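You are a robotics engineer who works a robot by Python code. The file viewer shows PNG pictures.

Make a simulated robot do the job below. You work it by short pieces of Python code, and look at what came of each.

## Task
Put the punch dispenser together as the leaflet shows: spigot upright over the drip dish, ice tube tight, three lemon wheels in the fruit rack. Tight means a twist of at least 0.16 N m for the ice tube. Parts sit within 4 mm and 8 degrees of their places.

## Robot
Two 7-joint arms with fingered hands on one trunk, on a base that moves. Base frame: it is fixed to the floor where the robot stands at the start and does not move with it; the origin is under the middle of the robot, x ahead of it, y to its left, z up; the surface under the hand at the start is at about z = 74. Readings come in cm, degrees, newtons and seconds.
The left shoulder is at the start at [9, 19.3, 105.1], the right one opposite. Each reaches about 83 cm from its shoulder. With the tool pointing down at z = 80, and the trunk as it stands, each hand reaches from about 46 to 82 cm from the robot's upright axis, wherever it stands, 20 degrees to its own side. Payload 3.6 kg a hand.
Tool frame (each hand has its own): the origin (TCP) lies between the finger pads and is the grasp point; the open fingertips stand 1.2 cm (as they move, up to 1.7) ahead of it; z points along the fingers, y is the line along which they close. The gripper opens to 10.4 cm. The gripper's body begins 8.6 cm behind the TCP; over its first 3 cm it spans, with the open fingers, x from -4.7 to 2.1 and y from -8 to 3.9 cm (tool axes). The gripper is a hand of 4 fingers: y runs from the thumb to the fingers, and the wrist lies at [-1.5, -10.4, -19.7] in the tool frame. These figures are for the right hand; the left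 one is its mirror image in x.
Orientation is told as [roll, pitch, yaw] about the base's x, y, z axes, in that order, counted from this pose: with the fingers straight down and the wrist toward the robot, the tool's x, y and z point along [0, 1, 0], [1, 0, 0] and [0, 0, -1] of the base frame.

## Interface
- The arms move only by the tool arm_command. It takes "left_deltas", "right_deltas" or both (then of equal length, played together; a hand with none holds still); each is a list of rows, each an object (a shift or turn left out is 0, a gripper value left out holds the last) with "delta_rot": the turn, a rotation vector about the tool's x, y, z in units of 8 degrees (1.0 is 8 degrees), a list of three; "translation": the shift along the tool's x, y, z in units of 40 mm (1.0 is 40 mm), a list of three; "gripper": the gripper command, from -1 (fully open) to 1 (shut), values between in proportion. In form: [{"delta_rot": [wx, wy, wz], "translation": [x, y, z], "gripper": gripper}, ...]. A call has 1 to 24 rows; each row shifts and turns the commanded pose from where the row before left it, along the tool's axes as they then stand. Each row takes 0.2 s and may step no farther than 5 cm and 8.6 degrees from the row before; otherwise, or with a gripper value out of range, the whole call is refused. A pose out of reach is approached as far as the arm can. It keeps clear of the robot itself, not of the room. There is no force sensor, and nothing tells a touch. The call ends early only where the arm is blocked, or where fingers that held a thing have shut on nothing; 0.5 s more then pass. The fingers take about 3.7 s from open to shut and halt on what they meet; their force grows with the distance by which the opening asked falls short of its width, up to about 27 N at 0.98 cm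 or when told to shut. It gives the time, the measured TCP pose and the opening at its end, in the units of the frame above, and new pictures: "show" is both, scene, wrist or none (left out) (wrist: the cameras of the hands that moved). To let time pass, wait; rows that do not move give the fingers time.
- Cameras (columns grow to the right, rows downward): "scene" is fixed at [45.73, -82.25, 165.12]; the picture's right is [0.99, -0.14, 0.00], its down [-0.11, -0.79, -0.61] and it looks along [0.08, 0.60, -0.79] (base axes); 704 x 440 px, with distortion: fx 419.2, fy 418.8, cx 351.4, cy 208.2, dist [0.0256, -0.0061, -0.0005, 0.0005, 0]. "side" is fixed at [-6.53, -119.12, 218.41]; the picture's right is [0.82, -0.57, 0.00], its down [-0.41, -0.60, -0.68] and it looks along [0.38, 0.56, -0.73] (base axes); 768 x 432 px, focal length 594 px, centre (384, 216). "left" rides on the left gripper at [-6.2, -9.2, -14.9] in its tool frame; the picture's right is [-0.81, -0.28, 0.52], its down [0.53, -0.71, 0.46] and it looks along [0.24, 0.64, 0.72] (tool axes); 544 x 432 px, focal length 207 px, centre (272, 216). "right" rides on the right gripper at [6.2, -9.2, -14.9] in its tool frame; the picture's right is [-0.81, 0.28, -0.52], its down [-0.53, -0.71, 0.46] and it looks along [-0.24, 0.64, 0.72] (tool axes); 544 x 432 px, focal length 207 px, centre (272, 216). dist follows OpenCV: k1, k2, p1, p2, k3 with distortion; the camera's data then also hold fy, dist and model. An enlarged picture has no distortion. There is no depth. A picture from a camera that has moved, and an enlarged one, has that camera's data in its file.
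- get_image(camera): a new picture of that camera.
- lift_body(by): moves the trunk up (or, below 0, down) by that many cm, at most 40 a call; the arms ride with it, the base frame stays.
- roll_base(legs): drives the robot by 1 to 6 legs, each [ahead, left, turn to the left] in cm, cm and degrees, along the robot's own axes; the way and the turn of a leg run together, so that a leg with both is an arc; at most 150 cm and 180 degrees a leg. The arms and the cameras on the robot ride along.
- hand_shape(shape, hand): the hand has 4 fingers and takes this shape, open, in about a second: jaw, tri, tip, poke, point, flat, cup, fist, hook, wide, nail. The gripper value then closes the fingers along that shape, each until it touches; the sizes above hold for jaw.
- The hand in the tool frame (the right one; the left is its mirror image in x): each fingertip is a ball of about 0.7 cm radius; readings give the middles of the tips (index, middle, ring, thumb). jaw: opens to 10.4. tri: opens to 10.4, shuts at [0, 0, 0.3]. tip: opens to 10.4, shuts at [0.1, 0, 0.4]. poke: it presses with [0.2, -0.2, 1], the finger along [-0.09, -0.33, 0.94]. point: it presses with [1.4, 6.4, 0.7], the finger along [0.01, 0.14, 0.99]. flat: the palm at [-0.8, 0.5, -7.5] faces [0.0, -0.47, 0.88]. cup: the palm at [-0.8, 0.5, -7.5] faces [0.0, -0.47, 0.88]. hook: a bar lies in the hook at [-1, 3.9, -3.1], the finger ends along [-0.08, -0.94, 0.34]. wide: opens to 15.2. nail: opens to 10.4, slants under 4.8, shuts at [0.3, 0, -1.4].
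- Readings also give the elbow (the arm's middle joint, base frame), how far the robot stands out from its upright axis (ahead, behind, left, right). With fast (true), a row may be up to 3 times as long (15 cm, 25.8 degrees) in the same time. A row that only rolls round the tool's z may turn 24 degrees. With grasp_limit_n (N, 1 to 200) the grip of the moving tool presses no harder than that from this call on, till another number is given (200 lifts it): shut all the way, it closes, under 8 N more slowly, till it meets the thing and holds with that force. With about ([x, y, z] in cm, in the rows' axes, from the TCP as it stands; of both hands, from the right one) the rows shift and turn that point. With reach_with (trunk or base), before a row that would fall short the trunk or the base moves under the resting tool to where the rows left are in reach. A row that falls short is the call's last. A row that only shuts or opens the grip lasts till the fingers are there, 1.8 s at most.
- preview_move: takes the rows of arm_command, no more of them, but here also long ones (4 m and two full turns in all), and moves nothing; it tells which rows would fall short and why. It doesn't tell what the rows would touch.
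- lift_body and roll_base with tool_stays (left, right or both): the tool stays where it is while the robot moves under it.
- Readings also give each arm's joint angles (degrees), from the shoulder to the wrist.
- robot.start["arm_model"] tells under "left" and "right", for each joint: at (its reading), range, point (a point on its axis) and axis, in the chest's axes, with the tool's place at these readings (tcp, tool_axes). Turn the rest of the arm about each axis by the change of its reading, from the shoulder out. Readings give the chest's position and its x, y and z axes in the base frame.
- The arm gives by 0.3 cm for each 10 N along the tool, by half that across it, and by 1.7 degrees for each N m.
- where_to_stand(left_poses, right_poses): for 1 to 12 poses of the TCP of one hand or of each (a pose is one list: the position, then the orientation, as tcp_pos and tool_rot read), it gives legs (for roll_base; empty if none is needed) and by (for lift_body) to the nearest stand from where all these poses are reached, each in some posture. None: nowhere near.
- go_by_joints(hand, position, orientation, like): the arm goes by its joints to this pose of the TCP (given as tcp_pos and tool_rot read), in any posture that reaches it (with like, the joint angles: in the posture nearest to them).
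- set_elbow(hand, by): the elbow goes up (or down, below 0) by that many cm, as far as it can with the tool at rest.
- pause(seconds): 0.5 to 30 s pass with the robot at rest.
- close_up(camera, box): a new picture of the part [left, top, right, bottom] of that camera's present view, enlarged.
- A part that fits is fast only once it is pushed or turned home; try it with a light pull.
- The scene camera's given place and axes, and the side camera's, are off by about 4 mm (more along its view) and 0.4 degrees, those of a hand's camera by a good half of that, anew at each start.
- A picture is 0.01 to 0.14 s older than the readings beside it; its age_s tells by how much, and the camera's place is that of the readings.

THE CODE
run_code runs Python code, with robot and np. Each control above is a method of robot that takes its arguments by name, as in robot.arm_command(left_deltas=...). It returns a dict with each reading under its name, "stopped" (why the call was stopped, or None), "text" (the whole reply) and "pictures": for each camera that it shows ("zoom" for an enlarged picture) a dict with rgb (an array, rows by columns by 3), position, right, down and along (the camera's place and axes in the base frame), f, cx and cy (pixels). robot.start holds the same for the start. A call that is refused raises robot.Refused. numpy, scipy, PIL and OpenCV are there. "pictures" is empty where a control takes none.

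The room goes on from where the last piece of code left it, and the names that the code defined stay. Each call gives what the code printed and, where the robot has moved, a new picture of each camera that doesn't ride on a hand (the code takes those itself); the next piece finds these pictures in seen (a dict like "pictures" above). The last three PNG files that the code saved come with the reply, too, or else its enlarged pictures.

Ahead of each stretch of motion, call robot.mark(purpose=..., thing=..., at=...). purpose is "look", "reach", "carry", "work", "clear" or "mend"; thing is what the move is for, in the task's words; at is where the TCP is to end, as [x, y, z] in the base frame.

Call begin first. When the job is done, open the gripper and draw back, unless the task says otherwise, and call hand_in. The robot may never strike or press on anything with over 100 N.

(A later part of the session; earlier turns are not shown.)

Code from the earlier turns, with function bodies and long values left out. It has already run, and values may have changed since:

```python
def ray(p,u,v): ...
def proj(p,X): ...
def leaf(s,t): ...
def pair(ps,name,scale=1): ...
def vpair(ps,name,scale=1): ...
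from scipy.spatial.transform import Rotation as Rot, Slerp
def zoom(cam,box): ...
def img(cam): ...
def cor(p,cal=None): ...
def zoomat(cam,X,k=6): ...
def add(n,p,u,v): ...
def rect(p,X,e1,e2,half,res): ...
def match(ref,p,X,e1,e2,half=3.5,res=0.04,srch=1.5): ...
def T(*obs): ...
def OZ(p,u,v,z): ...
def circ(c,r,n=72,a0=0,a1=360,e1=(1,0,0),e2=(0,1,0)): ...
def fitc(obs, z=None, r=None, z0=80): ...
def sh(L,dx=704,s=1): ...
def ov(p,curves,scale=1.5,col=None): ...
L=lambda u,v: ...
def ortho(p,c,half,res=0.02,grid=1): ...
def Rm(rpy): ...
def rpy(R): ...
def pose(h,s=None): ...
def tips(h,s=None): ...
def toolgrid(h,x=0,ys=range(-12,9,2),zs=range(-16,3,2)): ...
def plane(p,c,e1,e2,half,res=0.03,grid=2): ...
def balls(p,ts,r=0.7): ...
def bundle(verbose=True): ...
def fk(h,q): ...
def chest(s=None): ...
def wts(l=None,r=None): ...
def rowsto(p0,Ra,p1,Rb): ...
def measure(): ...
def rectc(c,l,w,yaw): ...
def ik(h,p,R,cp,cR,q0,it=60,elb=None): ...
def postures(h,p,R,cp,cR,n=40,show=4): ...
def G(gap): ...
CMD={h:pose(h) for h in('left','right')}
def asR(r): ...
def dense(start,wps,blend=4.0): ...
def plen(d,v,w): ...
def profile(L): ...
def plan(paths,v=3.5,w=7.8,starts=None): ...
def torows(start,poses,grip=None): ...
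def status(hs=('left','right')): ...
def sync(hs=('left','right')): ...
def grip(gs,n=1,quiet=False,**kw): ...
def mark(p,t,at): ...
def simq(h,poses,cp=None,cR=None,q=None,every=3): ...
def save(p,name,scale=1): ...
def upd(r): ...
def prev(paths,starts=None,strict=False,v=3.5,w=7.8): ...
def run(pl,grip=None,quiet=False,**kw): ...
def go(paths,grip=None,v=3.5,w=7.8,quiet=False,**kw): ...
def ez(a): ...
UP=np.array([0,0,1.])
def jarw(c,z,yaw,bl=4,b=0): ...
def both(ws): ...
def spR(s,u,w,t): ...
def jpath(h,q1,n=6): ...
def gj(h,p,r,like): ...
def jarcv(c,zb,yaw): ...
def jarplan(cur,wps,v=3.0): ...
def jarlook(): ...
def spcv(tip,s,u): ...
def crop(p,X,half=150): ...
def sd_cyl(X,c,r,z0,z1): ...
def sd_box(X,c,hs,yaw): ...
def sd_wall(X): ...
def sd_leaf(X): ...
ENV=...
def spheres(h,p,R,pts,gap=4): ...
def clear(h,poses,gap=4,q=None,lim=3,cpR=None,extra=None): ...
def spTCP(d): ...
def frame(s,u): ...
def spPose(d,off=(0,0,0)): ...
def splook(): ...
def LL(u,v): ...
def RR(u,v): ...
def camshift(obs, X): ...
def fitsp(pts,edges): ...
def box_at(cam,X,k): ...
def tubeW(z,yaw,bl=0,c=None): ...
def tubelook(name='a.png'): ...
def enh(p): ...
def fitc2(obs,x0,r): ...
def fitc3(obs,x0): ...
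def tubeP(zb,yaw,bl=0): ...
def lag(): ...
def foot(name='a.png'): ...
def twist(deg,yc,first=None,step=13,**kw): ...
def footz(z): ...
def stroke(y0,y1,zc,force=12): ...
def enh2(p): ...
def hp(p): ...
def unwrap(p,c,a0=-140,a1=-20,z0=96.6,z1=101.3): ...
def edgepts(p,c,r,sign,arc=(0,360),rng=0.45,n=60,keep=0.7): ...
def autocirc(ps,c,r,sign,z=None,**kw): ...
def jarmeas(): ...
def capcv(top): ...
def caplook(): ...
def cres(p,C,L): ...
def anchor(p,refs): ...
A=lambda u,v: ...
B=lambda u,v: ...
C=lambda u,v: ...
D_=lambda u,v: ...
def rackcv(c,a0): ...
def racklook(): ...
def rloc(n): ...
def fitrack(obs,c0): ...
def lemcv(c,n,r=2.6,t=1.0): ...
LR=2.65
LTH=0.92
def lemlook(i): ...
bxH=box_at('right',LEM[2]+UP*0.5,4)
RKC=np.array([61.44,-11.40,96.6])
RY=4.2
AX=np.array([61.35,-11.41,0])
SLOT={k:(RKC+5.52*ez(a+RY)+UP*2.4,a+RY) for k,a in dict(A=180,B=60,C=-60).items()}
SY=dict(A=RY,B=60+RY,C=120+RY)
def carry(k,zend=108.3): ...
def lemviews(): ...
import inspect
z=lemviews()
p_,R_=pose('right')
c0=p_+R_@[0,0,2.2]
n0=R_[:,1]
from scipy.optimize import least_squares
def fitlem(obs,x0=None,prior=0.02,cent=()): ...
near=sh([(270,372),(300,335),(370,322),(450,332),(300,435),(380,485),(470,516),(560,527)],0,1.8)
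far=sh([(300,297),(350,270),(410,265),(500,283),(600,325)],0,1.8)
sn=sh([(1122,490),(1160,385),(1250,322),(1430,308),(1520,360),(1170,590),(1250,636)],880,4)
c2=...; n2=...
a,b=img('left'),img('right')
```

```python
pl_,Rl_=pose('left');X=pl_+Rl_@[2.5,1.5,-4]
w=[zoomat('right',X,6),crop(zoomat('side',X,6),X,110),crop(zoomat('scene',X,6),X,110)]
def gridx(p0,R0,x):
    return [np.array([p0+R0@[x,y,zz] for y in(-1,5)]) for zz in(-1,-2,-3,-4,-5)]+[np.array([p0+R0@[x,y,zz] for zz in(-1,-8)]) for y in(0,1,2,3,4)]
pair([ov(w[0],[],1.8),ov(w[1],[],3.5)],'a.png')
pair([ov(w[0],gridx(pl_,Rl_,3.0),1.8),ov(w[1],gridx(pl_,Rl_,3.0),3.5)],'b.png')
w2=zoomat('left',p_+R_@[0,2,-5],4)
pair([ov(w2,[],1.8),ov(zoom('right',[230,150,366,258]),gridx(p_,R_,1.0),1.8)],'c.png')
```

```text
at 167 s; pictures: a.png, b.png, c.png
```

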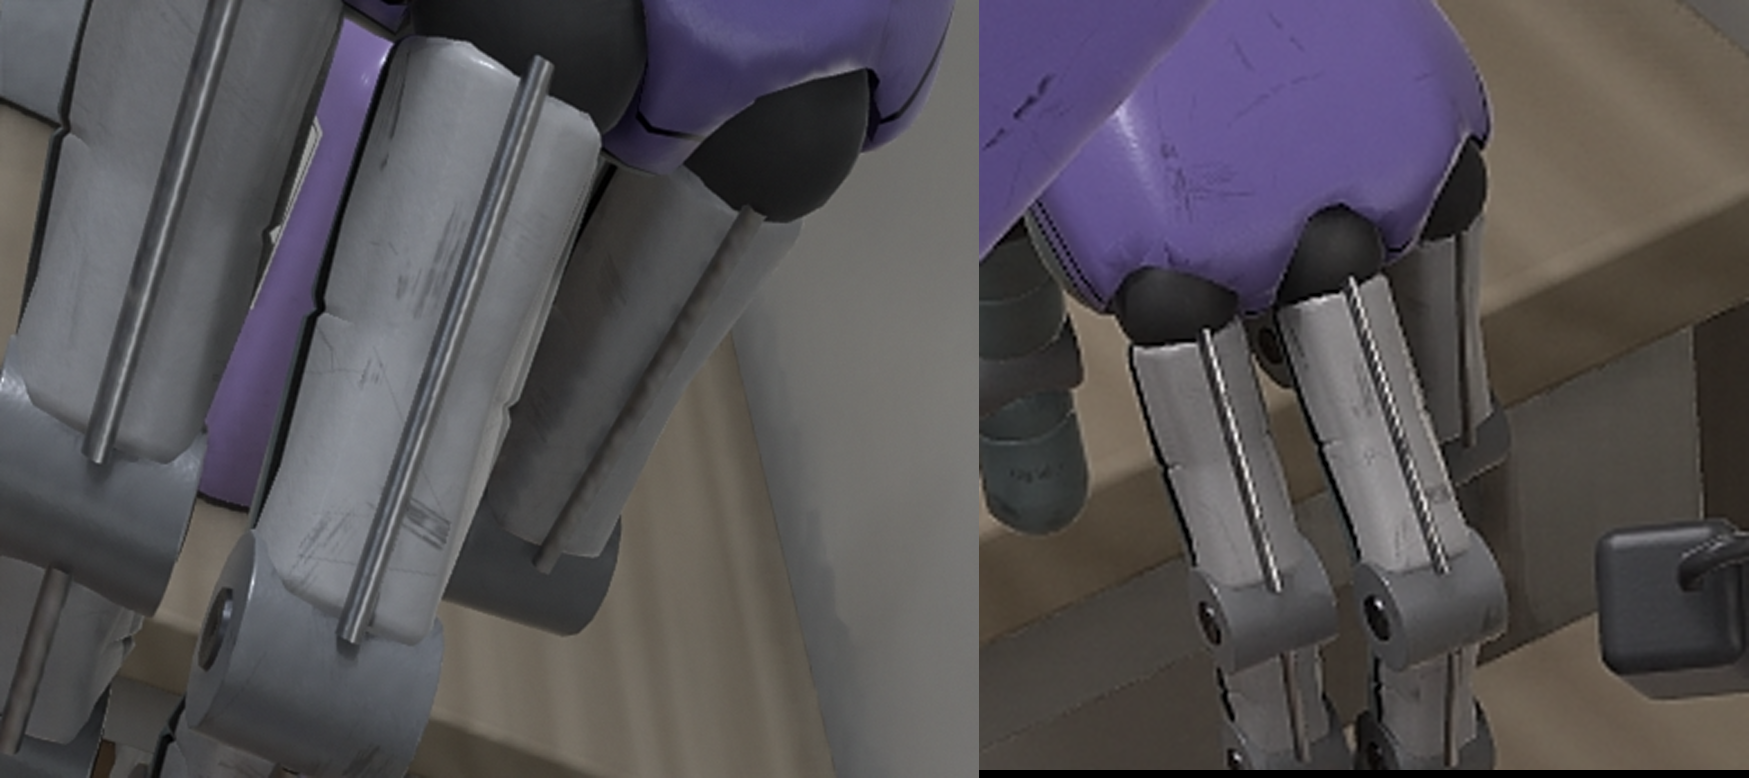

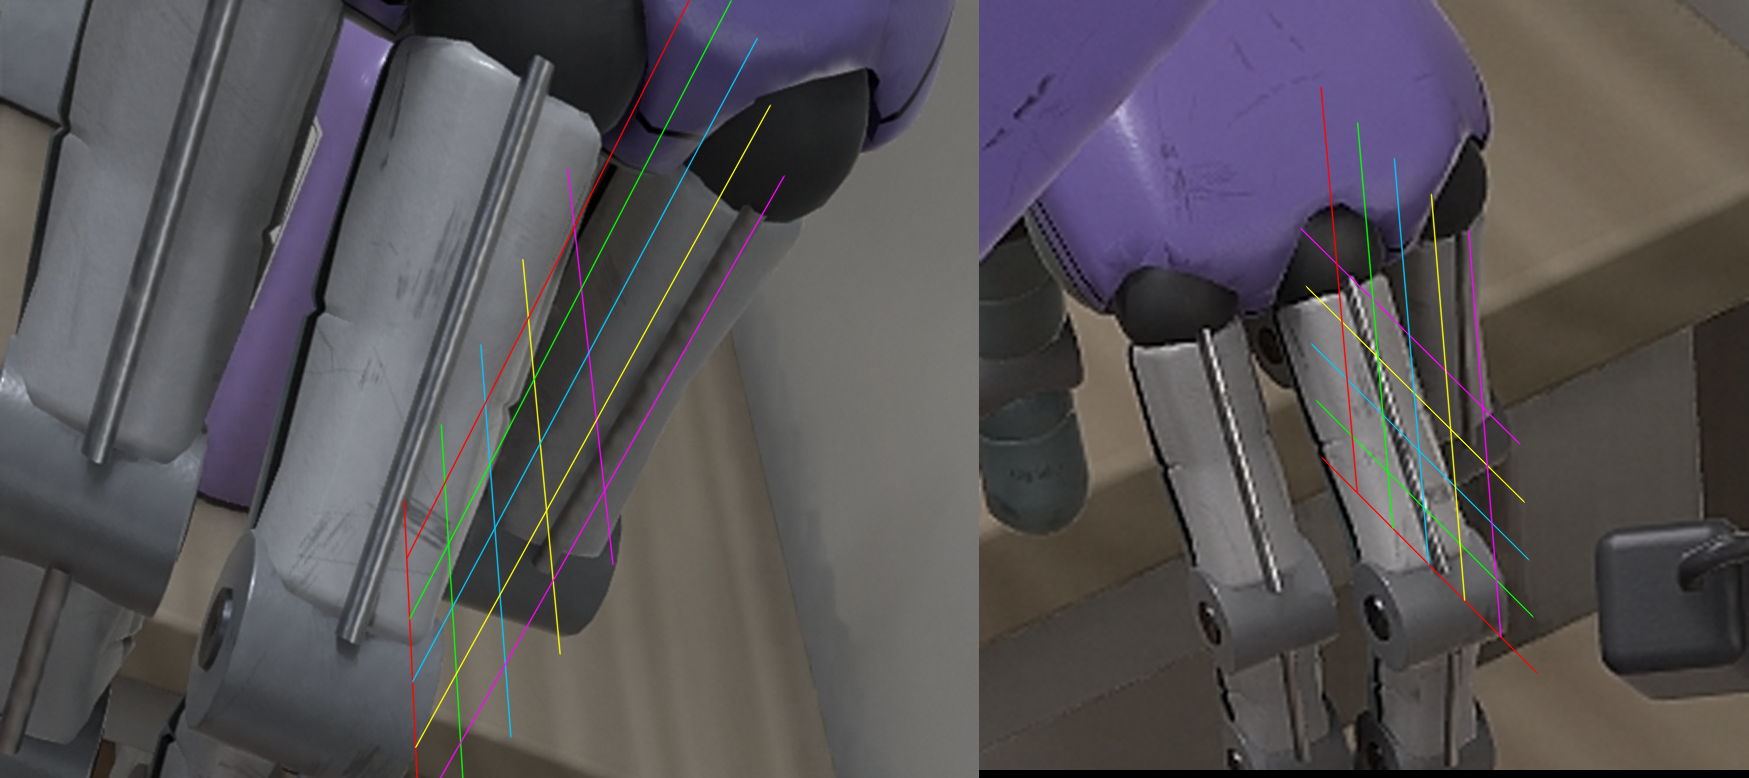

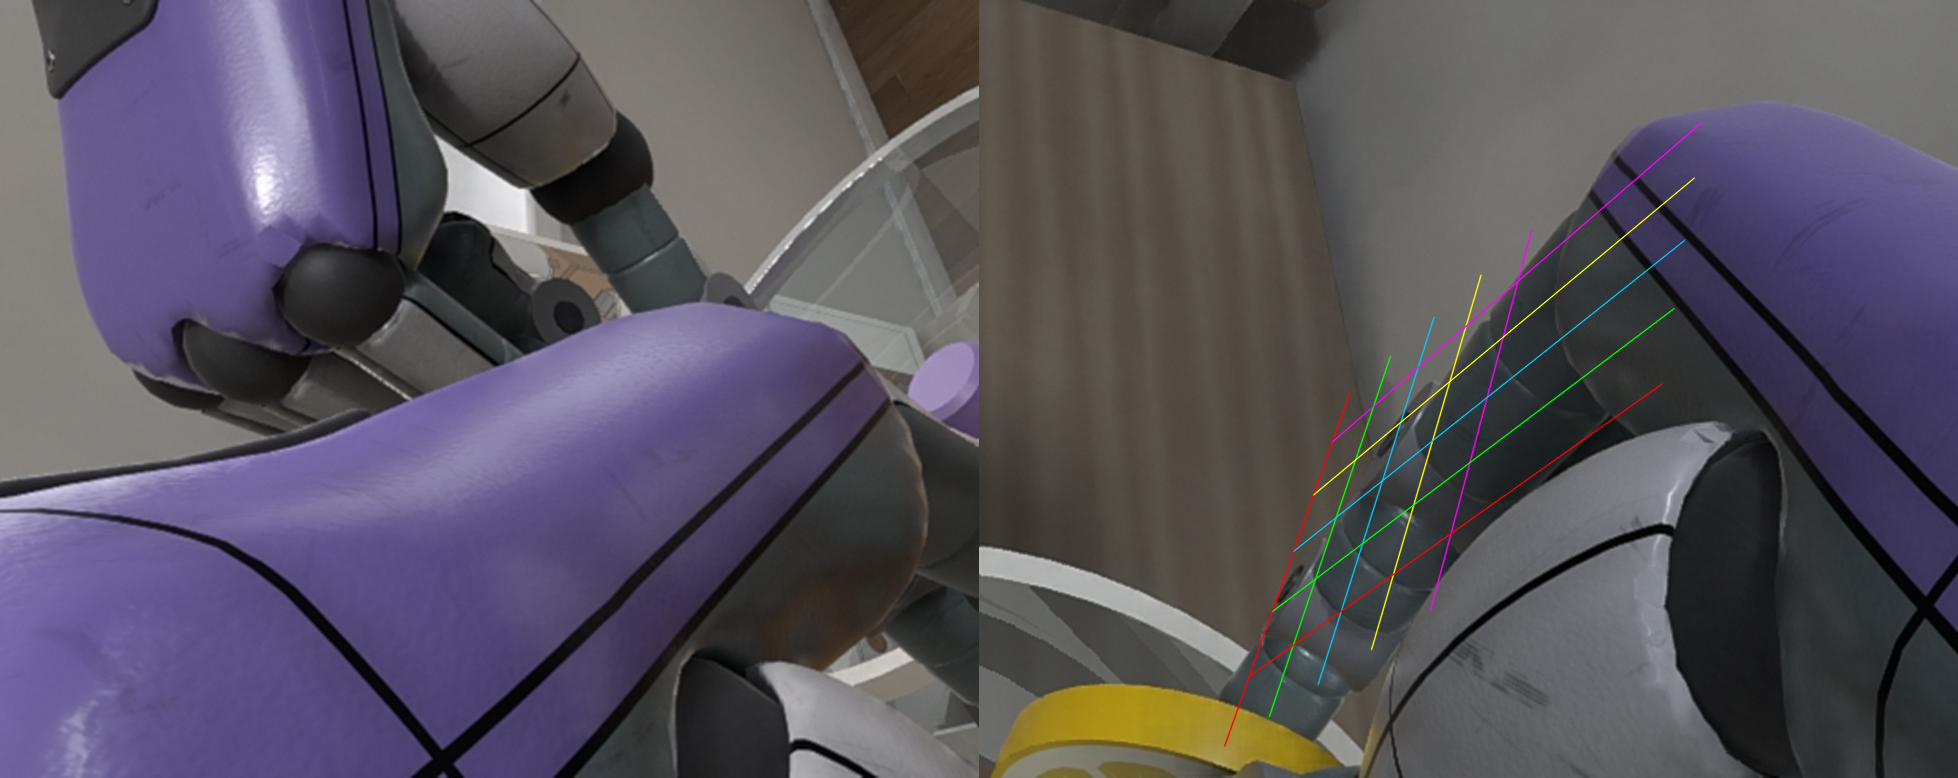

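```python
X=T((w[0],540/1.8,568/1.8),(w[1],(1468-979)/3.5,443/3.5));print('ring pip',Rl_.T@(X-pl_))
X=T((w[0],217/1.8,627/1.8),(w[1],(1378-979)/3.5,618/3.5));print('mid pip axle',Rl_.T@(X-pl_))
w3=zoom('right',[230,150,366,258])
for nm,(u,v),x in (('idx pip',(1388,435),1.55),('idx dip',(1291,585),1.2)):
    o,d=ray(cor(w3),(u-979)/1.8,v/1.8);o=R_.T@(o-p_);d=R_.T@d;print(nm,o+d*(x-o[0])/d[0])
o,d=ray(cor(z[0]),508/1.8,415/1.8);o=R_.T@(o-p_);d=R_.T@d;print('thumb dip',o+d*(0.85-o[0])/d[0])
def tipsph(op):
    return np.array([(0.2,0.89+op,0.5,.7),(0.45,1.75+op*.85,-0.95,.78),(0.6,2.4+op*.7,-1.9,.85),(0.75,3.05+op*.55,-3.2,.9),(-1,2.9,-3.4,.9),(-2.9,2.7,-4.1,.9),(0,-1.08-op,.24,.75),(0,-1.9-op*.85,-1.4,.9),(0,-2.6-op*.7,-3,1.0)])
def lempose(k,lean,zb,ct,dyaw=0,off=(0,0,0)):
    s,a=SLOT[k];o=ez(a);ax=np.cross(o,UP)   # lean top toward the axis
    R=Rot.from_rotvec(np.radians(lean)*ax).as_matrix()@Rm([0,0,SY[k]+dyaw])
    up=-R[:,2];assert up@o<=1e-6
    bot=s-UP*0.4+up*(zb-98.6)/up[2]+np.array(off)
    return bot-R@(np.array(ct)+[0,0,LR]),R
def lemclear(p,R,op):
    S=tipsph(op);X=p+S[:,:3]@R.T;r=np.linalg.norm(X[:,:2]-AX[:2],axis=1)
    def box(r0,r1,zt): return np.hypot(np.maximum(np.maximum(r0-r,r-r1),0),np.maximum(X[:,2]-zt,0))-S[:,3]
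    return [(round(float(d.min()),2),int(d.argmin())) for d in(box(8.56,9.1,105.15),box(0,1.1,104.2),box(0,2.45,102.35))]
ct=[-0.1,-0.27,2.35]
for lean in(0,4,6,8):
    for zb in(98.3,98.0,97.7):
        p,R=lempose('B',lean,zb,ct);print(lean,zb,p,lemclear(p,R,0),lemclear(p,R,0.5))
```

```text
[ 61.43   7.12 111.27] [0.08 0.08]
ring pip [ 3.49  2.45 -3.13]
[ 57.95   3.59 111.9 ] [0.12 0.12]
mid pip axle [ 0.02  5.99 -3.78]
idx pip [ 1.55  1.67 -4.01]
idx dip [ 1.2   0.87 -1.82]
thumb dip [ 0.85 -2.24 -1.56]
0 98.3 [ 63.87  -6.14 103.3 ] [(-0.55, 2), (1.98, 7), (1.66, 6)] [(-0.8, 2), (1.56, 7), (1.19, 6)]
0 98.0 [ 63.87  -6.14 103.  ] [(-0.55, 2), (1.8, 8), (1.59, 6)] [(-0.85, 2), (1.52, 7), (1.1, 6)]
0 97.7 [ 63.87  -6.14 102.7 ] [(-0.55, 2), (1.61, 8), (1.4, 7)] [(-0.85, 2), (1.33, 8), (1.06, 6)]
4 98.3 [ 63.73  -6.44 103.31] [(-0.06, 2), (1.5, 8), (1.35, 6)] [(-0.37, 2), (1.12, 7), (0.87, 6)]
4 98.0 [ 63.74  -6.42 103.01] [(-0.11, 2), (1.3, 8), (1.3, 6)] [(-0.46, 2), (1.04, 8), (0.8, 6)]
4 97.7 [ 63.75  -6.4  102.71] [(-0.13, 2), (1.11, 8), (1.06, 7)] [(-0.48, 2), (0.83, 8), (0.79, 6)]
6 98.3 [ 63.66  -6.59 103.3 ] [(0.19, 2), (1.26, 8), (1.19, 6)] [(-0.12, 2), (0.9, 7), (0.71, 6)]
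6 98.0 [ 63.67  -6.56 103.  ] [(0.12, 2), (1.05, 8), (1.15, 7)] [(-0.23, 2), (0.8, 8), (0.65, 6)]
6 97.7 [ 63.68  -6.53 102.7 ] [(0.09, 2), (0.86, 8), (0.9, 7)] [(-0.26, 2), (0.58, 8), (0.66, 6)]
8 98.3 [ 63.58  -6.73 103.29] [(0.44, 2), (1.02, 8), (1.03, 6)] [(0.13, 2), (0.69, 7), (0.54, 6)]
8 98.0 [ 63.6   -6.7  102.99] [(0.35, 2), (0.8, 8), (0.99, 7)] [(0.01, 2), (0.56, 8), (0.51, 6)]
8 97.7 [ 63.62  -6.66 102.69] [(0.31, 2), (0.61, 8), (0.74, 7)] [(-0.04, 2), (0.34, 8), (0.54, 6)]
at 167 s; pictures: 566_zoom.png
```

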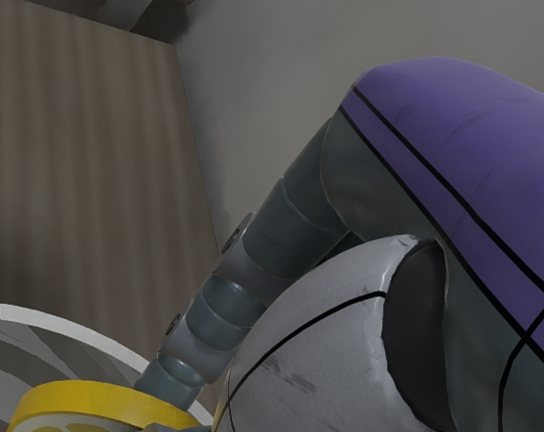

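```python
def tipsph(op):
    return np.array([(0.2,0.89+op,0.5,.7),(0.35,1.4+op*.85,-1.25,.8),(0.5,1.85+op*.75,-2.35,.85),(0.6,2.3+op*.6,-3.45,.9),(-1,1.9,-2.9,.95),(-3.4,1.8,-3.3,1.0),(0,-1.08-op,.24,.75),(0,-2.2-op*.85,-1.5,.9),(0,-2.6-op*.7,-3,1.0),(0,-2.9-op*.6,-4.5,1.2)])
for lean in(0,3,4.5,6):
    for zb in(98.3,98.0,97.7,97.4):
        p,R=lempose('B',lean,zb,ct);print(lean,zb,p,lemclear(p,R,0),lemclear(p,R,0.5))
```

```text
0 98.3 [ 63.87  -6.14 103.3 ] [(0.14, 2), (1.71, 7), (1.66, 6)] [(-0.16, 2), (1.3, 7), (1.19, 6)]
0 98.0 [ 63.87  -6.14 103.  ] [(0.03, 2), (1.66, 7), (1.56, 7)] [(-0.33, 2), (1.23, 7), (1.1, 6)]
0 97.7 [ 63.87  -6.14 102.7 ] [(-0.12, 5), (1.61, 8), (1.3, 7)] [(-0.37, 2), (1.21, 7), (1.06, 6)]
0 97.4 [ 63.87  -6.14 102.4 ] [(-0.41, 5), (1.45, 8), (1.05, 7)] [(-0.41, 5), (1.15, 8), (0.83, 7)]
3 98.3 [ 63.76  -6.37 103.31] [(0.51, 2), (1.37, 7), (1.43, 6)] [(0.2, 2), (0.95, 7), (0.95, 6)]
3 98.0 [ 63.77  -6.35 103.01] [(0.37, 5), (1.34, 7), (1.32, 7)] [(0.05, 2), (0.92, 7), (0.88, 6)]
3 97.7 [ 63.78  -6.34 102.71] [(0.1, 5), (1.24, 8), (1.06, 7)] [(-0.03, 2), (0.92, 7), (0.86, 6)]
3 97.4 [ 63.78  -6.32 102.41] [(-0.15, 5), (1.08, 8), (0.81, 7)] [(-0.15, 5), (0.78, 8), (0.6, 7)]
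4.5 98.3 [ 63.71  -6.48 103.31] [(0.7, 2), (1.2, 7), (1.31, 6)] [(0.39, 2), (0.78, 7), (0.83, 6)]
4.5 98.0 [ 63.72  -6.46 103.01] [(0.5, 5), (1.19, 7), (1.21, 7)] [(0.23, 2), (0.76, 7), (0.76, 6)]
4.5 97.7 [ 63.73  -6.43 102.71] [(0.23, 5), (1.05, 8), (0.94, 7)] [(0.14, 2), (0.77, 8), (0.76, 6)]
4.5 97.4 [ 63.74  -6.41 102.41] [(-0.0, 5), (0.89, 8), (0.68, 7)] [(-0.0, 5), (0.59, 8), (0.49, 7)]
6 98.3 [ 63.66  -6.59 103.3 ] [(0.89, 2), (1.04, 7), (1.19, 6)] [(0.57, 2), (0.61, 7), (0.71, 6)]
6 98.0 [ 63.67  -6.56 103.  ] [(0.63, 5), (1.03, 7), (1.1, 7)] [(0.42, 2), (0.61, 7), (0.65, 6)]
6 97.7 [ 63.68  -6.53 102.7 ] [(0.37, 5), (0.86, 8), (0.83, 7)] [(0.32, 2), (0.58, 8), (0.66, 6)]
6 97.4 [ 63.7  -6.5 102.4] [(0.15, 5), (0.71, 8), (0.56, 7)] [(0.15, 5), (0.4, 8), (0.39, 7)]
at 167 s; pictures: none, as the robot has not moved
```

```python
def slotoff(k,zp,pts,sc=1.8):
    p_,R_=pose('right');X=np.array([OZ(zp,u/sc,v/sc,99.0) for u,v in pts]);m=X.mean(0)
    print('slot',m,'corners in slot frame',np.round((X-m)@np.array([ez(SLOT[k][1]),ez(SLOT[k][1]+90)]).T,2).tolist())
    off=(m-SLOT[k][0])-(p_-CMD['right'][0]);print('off',off);return off
off=slotoff('B',z[0],[(126,388),(83,467),(432,550),(402,633)])
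pB,RB=lempose('B',5.5,99.25,ct,dyaw=-1.5,off=off)
print(pB,rpy(RB),RB@[np.sin(np.radians(2.1)),1,0],ez(64.2))
mark('carry','lemon wheel',lempose('B',5.5,97.9,ct,dyaw=-1.5,off=off)[0])
go({'right':[(pB,RB)]},v=1.5,w=3)
def lemchk(ct,yw=0,tl=0):
    p_,R_=pose('right');c=p_+R_@ct;n=R_@[np.sin(np.radians(yw)),1,np.sin(np.radians(tl))]
    z=[zoom('right',bxH),zoomat('left',c,6),crop(zoomat('scene',c,6),c,110),crop(zoomat('side',c,6),c,110)]
    pair([z[0],ov(z[0],lemcv(c,n,LR,LTH)+rackcv(RKC,RY+60),1)],'a.png',1.8);pair([z[1],ov(z[2],[],2),ov(z[3],[],2)],'b.png',1.4);return z
z=lemchk(ct,2.1)
```

```text
slot [63.7  -6.61 99.  ] corners in slot frame [[0.74, 3.09], [-0.76, 3.1], [0.79, -3.1], [-0.76, -3.09]]
off [-0.24 -0.37 -0.06]
[ 63.41  -7.   104.19] [ 0.14 -5.5  62.69] [0.42 0.9  0.1 ] [0.44 0.9  0.  ]
5 rows: ['every row is in reach']
right [63.54, -6.92, 104.06] [0.4, -5.3, 62.7] cmd [ 63.41  -7.   104.19] [ 0.14 -5.5  62.69] gap 0.52 
   q [147.7, 26.4, -120.5, 116.8, 87.4, -25.8, 32.9] elbow [51.05, -43.9, 133.87] 
   tips [[0.21, 0.89, 0.5], [-0.73, -0.22, -5.86], [-2.49, -0.44, -6.61], [0.04, -0.92, 0.18]]
at 169 s; pictures: scene, side, a.png, b.png
```

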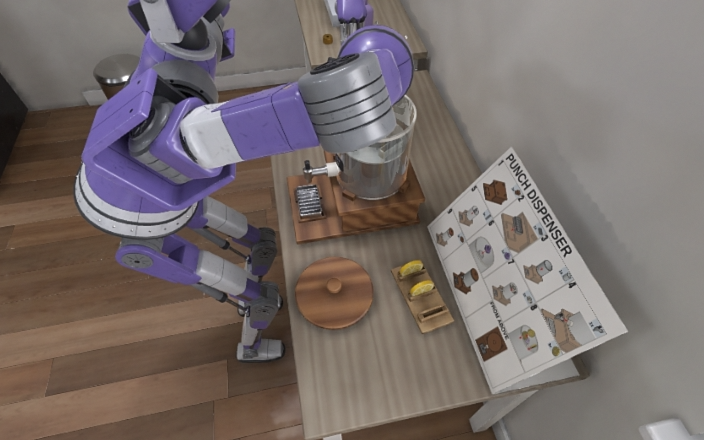

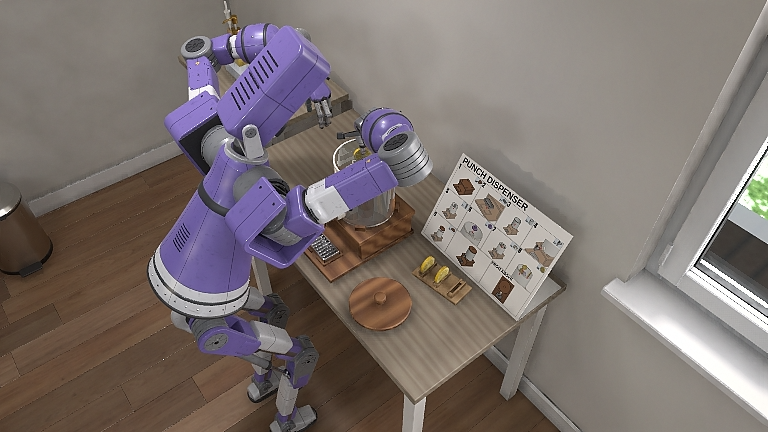

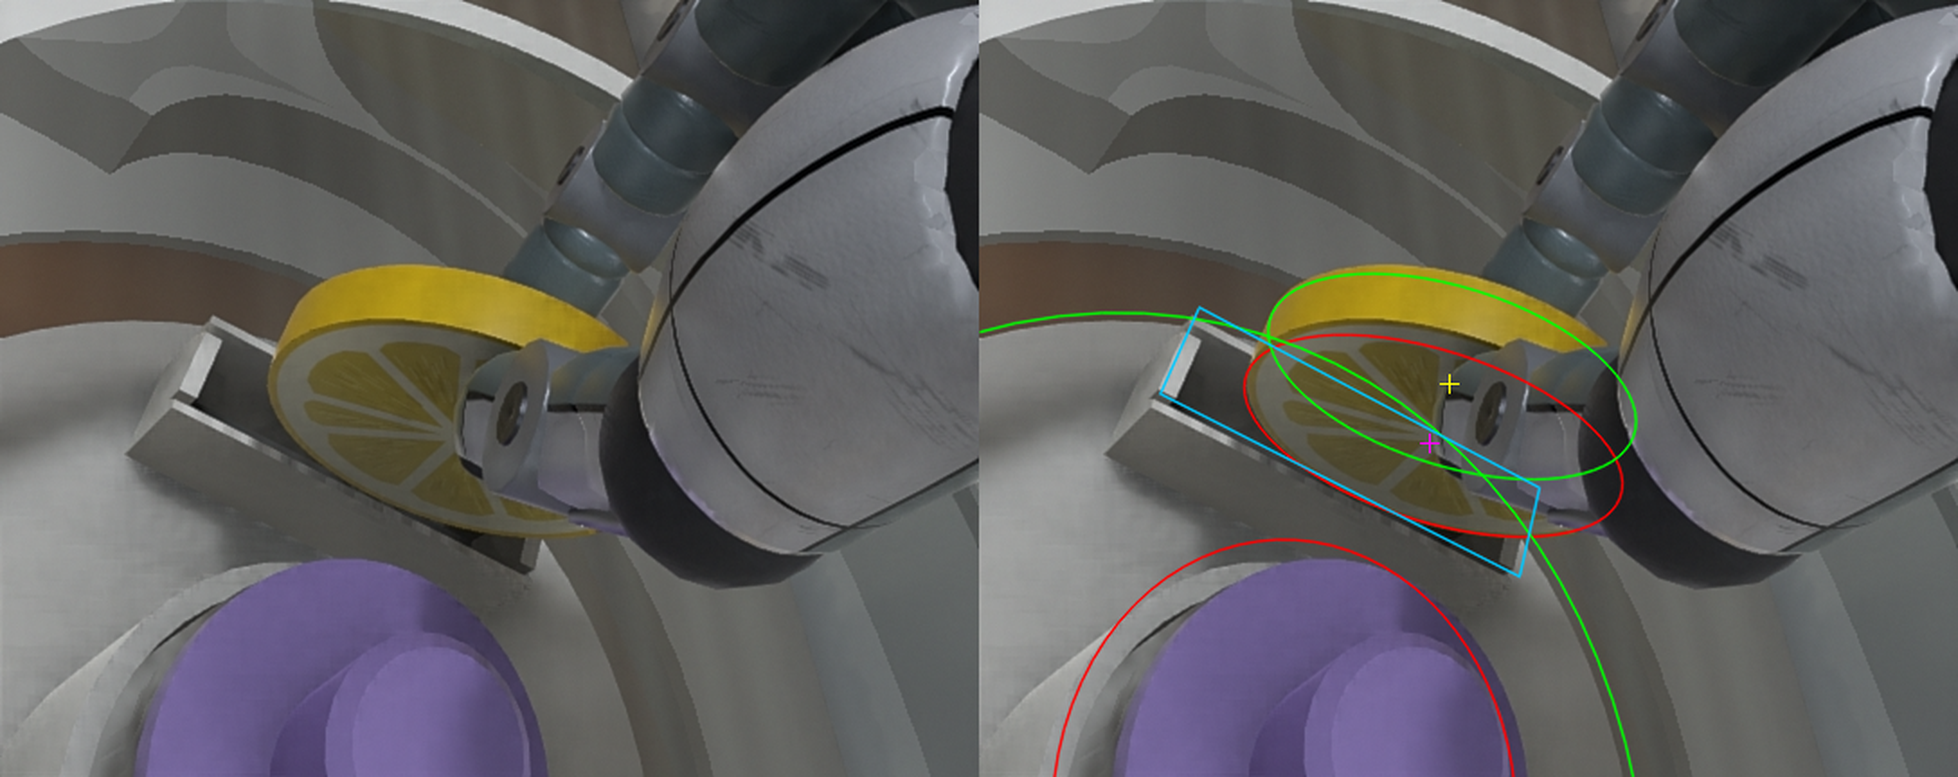

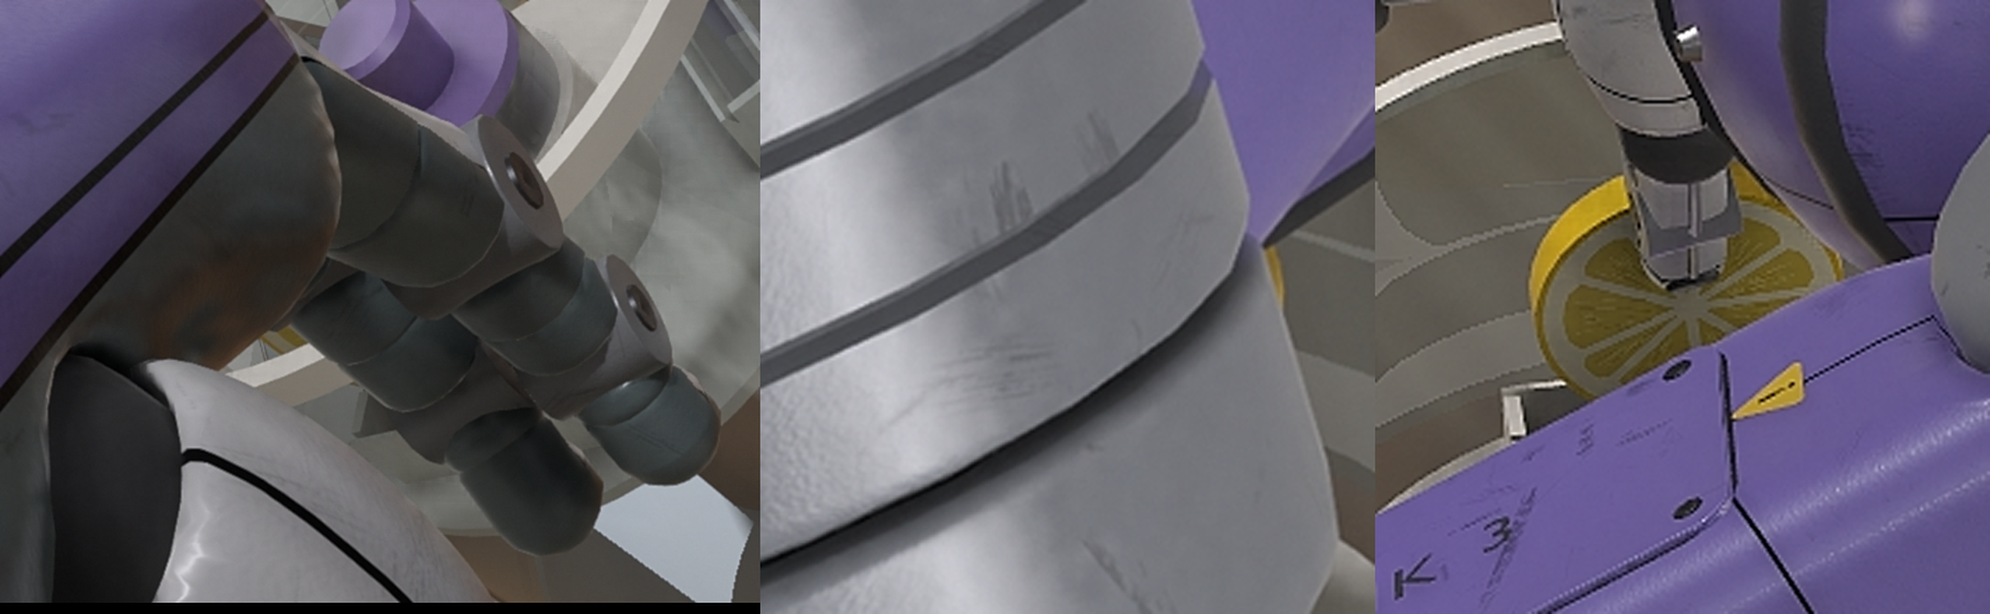

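```python
near=sh([(269,375),(290,338),(330,322),(380,318),(450,330),(500,347),(283,425),(330,472),(420,514),(500,533),(560,537)],0,1.8)
far=sh([(300,297),(350,270),(410,264),(500,278),(560,300),(620,338)],0,1.8)
x1,c1,n1=fitlem([(z[0],0,near),(z[0],1,far)],cent=[(z[0],0,(455/1.8,440/1.8))])
p_,R_=pose('right')
for nm,(u,v) in dict(Bof=(213,317),Bif=(171,405),Bib=(529,575)).items():
    X=OZ(z[0],u/1.8,v/1.8,99.0);print(nm,X,(X-c1)@ez(64.2),(X-c1)@ez(154.2))
print(np.degrees(np.arcsin(n1[2])),np.degrees(np.arctan2(n1[1],n1[0])))
y=zoomat('right',c1-UP*1.5,6)
pair([ov(y,[],1.8),ov(y,lemcv(c1,n1,LR,LTH),1.8)],'a.png')
```

```text
tool [-0.02 -0.31  2.08  1.02  1.66] rms 0.023 c [ 63.49  -7.03 101.96] n [0.44 0.89 0.06]
Bof [61.24 -4.53 99.  ] 1.266424796301468 3.109078223044264
Bif [60.53 -5.94 99.  ] -0.3055414620559865 3.138160433535774
Bib [66.11 -8.45 99.  ] -0.14282812087426613 -2.978887835711196
3.650244644856512 63.72990420593465
at 169 s; pictures: a.png
```

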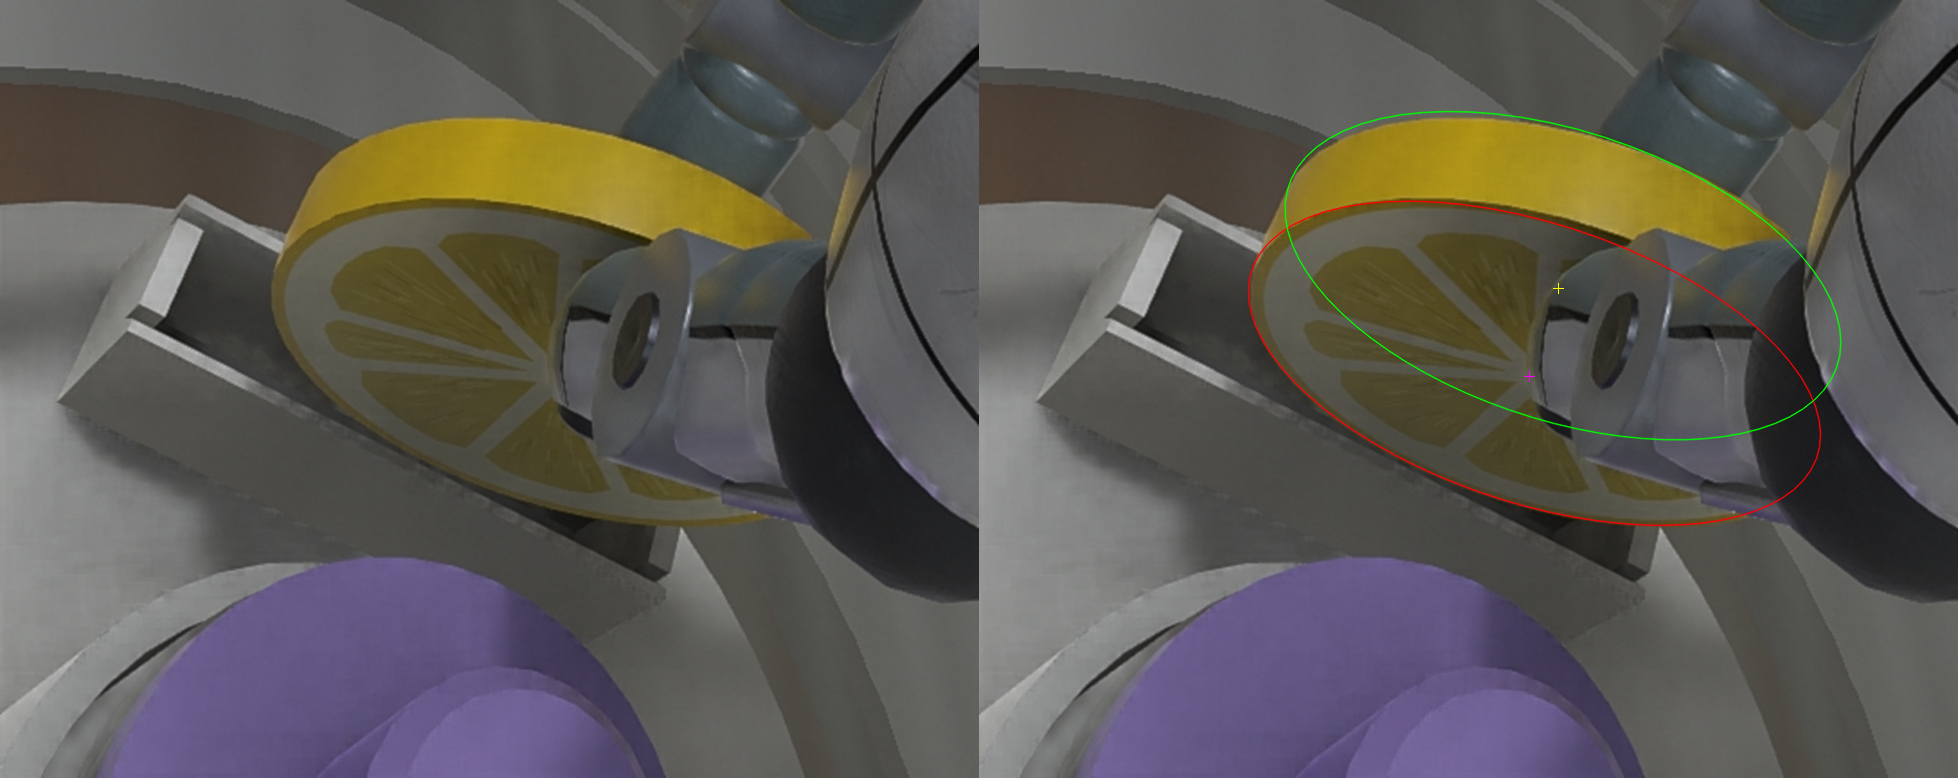

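```python
p0,R0=CMD['right'];o=ez(64.2)
R1=Rot.from_rotvec(np.radians(1.0)*UP).as_matrix()@R0
run({'right':[(p0+0.21*o,R1),(p0+0.24*o-UP*0.35,R1),(p0+0.27*o-UP*0.75,R1)]})
p_,R_=pose('right');y=zoomat('right',p_+R_@[0,-0.3,3.6],6)
pair([y,zoom('right',[190,160,340,279])],'a.png',1.8)
```

```text
right [63.64, -6.73, 103.56] [0.0, -5.6, 63.7] cmd [ 63.52  -6.76 103.44] [-0.  0.  1.] gap 0.52 
   q [146.6, 26.0, -120.7, 116.4, 85.9, -25.1, 32.8] elbow [51.44, -43.64, 133.63] 
   tips [[0.21, 0.89, 0.5], [-0.73, -0.22, -5.86], [-2.49, -0.44, -6.61], [0.04, -0.92, 0.18]]
at 170 s; pictures: scene, side, a.png
```

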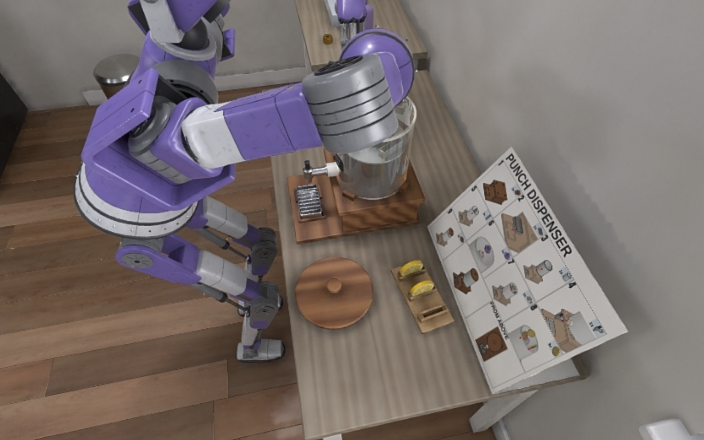

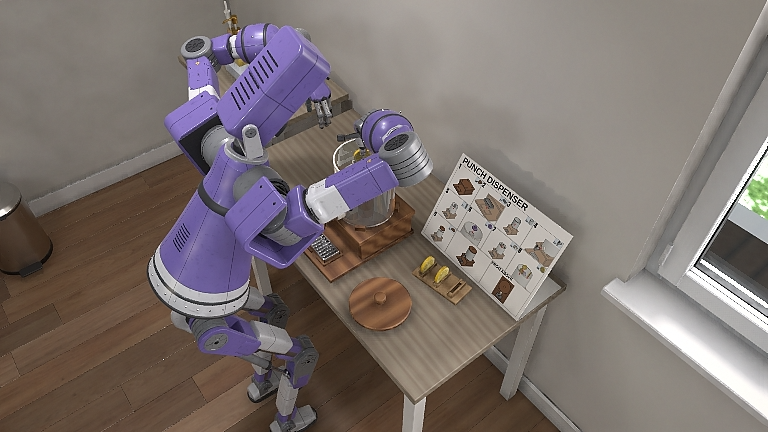

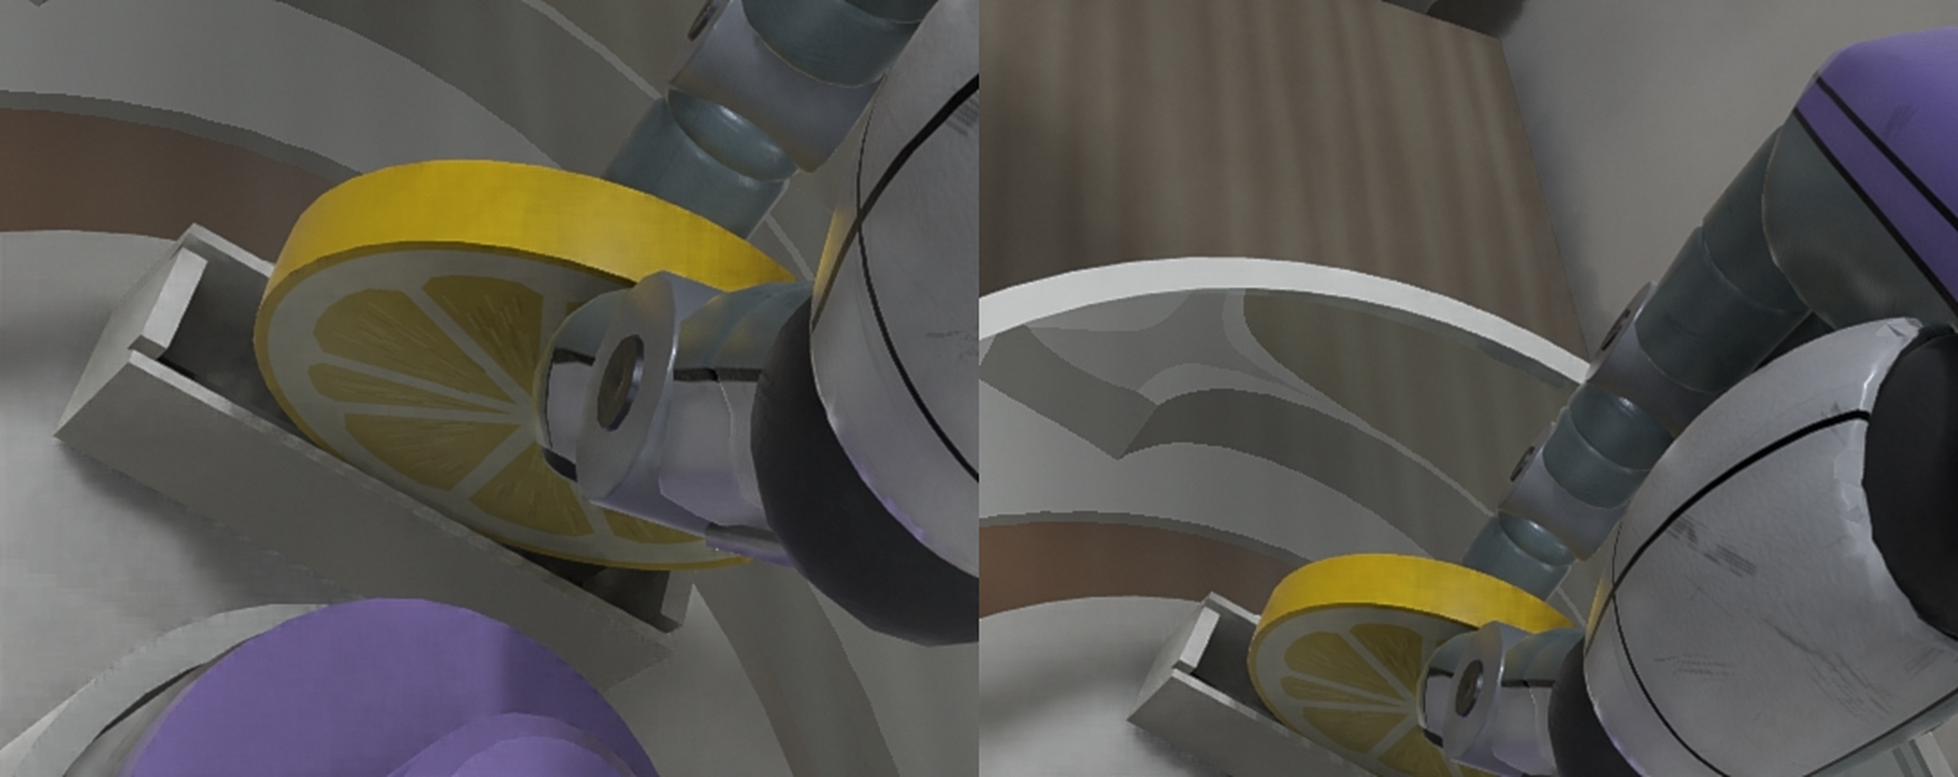

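```python
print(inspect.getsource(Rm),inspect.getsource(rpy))
R0=np.array([[0,1,0],[1,0,0],[0,0,-1]],float)
status(['right']);p_,R_=pose('right')
print(lemclear(p_,R_,0.5),lemclear(p_-UP*0.6,R_,0.5),lemclear(p_-UP*0.8,R_,0.45),G(1.6))
```

```text
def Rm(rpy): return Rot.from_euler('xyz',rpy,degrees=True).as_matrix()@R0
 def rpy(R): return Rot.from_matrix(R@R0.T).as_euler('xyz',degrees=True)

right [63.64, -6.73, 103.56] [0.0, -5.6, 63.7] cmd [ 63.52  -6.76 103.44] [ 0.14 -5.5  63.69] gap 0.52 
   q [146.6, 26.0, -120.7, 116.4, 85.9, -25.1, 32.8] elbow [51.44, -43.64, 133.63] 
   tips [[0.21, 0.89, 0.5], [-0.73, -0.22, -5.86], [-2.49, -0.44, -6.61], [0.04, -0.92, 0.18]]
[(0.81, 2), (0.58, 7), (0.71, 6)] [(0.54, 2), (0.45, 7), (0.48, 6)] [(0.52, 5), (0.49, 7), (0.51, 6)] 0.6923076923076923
at 170 s; pictures: none, as the robot has not moved
```

```python
pc,Rc=CMD['right'];ou=ez(64.2)
run({'right':[(pc+0.03*ou-UP*0.4,Rc),(pc+0.05*ou-UP*0.7,Rc)]})
mark('clear','lemon wheel',CMD['right'][0])
grip({'right':G(1.5)})
def slotlook(k):
    c=SLOT[k][0]+UP*0.7;nn=ez(SLOT[k][1])
    z=[zoomat('right',c,5),zoomat('left',c,6),crop(zoomat('scene',c,6),c,110),crop(zoomat('side',c,6),c,110)]
    pair([z[0],ov(z[0],lemcv(c,nn,LR,LTH)+rackcv(RKC,RY+60),1)],'a.png',1.8);pair([z[1],ov(z[2],[],2),ov(z[3],[],2)],'b.png',1.4);return z
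z=slotlook('B')
```

```text
right [63.68, -6.7, 102.74] [0.0, -5.6, 63.7] cmd [ 63.55  -6.71 102.74] [ 0.14 -5.5  63.69] gap 0.52 
   q [145.7, 25.8, -121.1, 116.4, 83.6, -24.8, 34.3] elbow [51.85, -43.84, 133.38] 
   tips [[0.21, 0.89, 0.5], [-0.73, -0.22, -5.86], [-2.49, -0.44, -6.61], [0.04, -0.92, 0.18]]
right [63.68, -6.71, 102.78] [-0.1, -5.6, 63.7] cmd [ 63.55  -6.71 102.74] [ 0.14 -5.5  63.69] gap 1.33 
   q [145.7, 25.8, -121.1, 116.4, 83.6, -24.8, 34.3] elbow [51.85, -43.84, 133.38] 
   tips [[-0.01, 1.37, 0.49], [-0.97, -0.37, -4.92], [-2.49, -0.65, -5.63], [-0.04, -1.45, 0.29]]
at 172 s; pictures: scene, side, a.png, b.png
```

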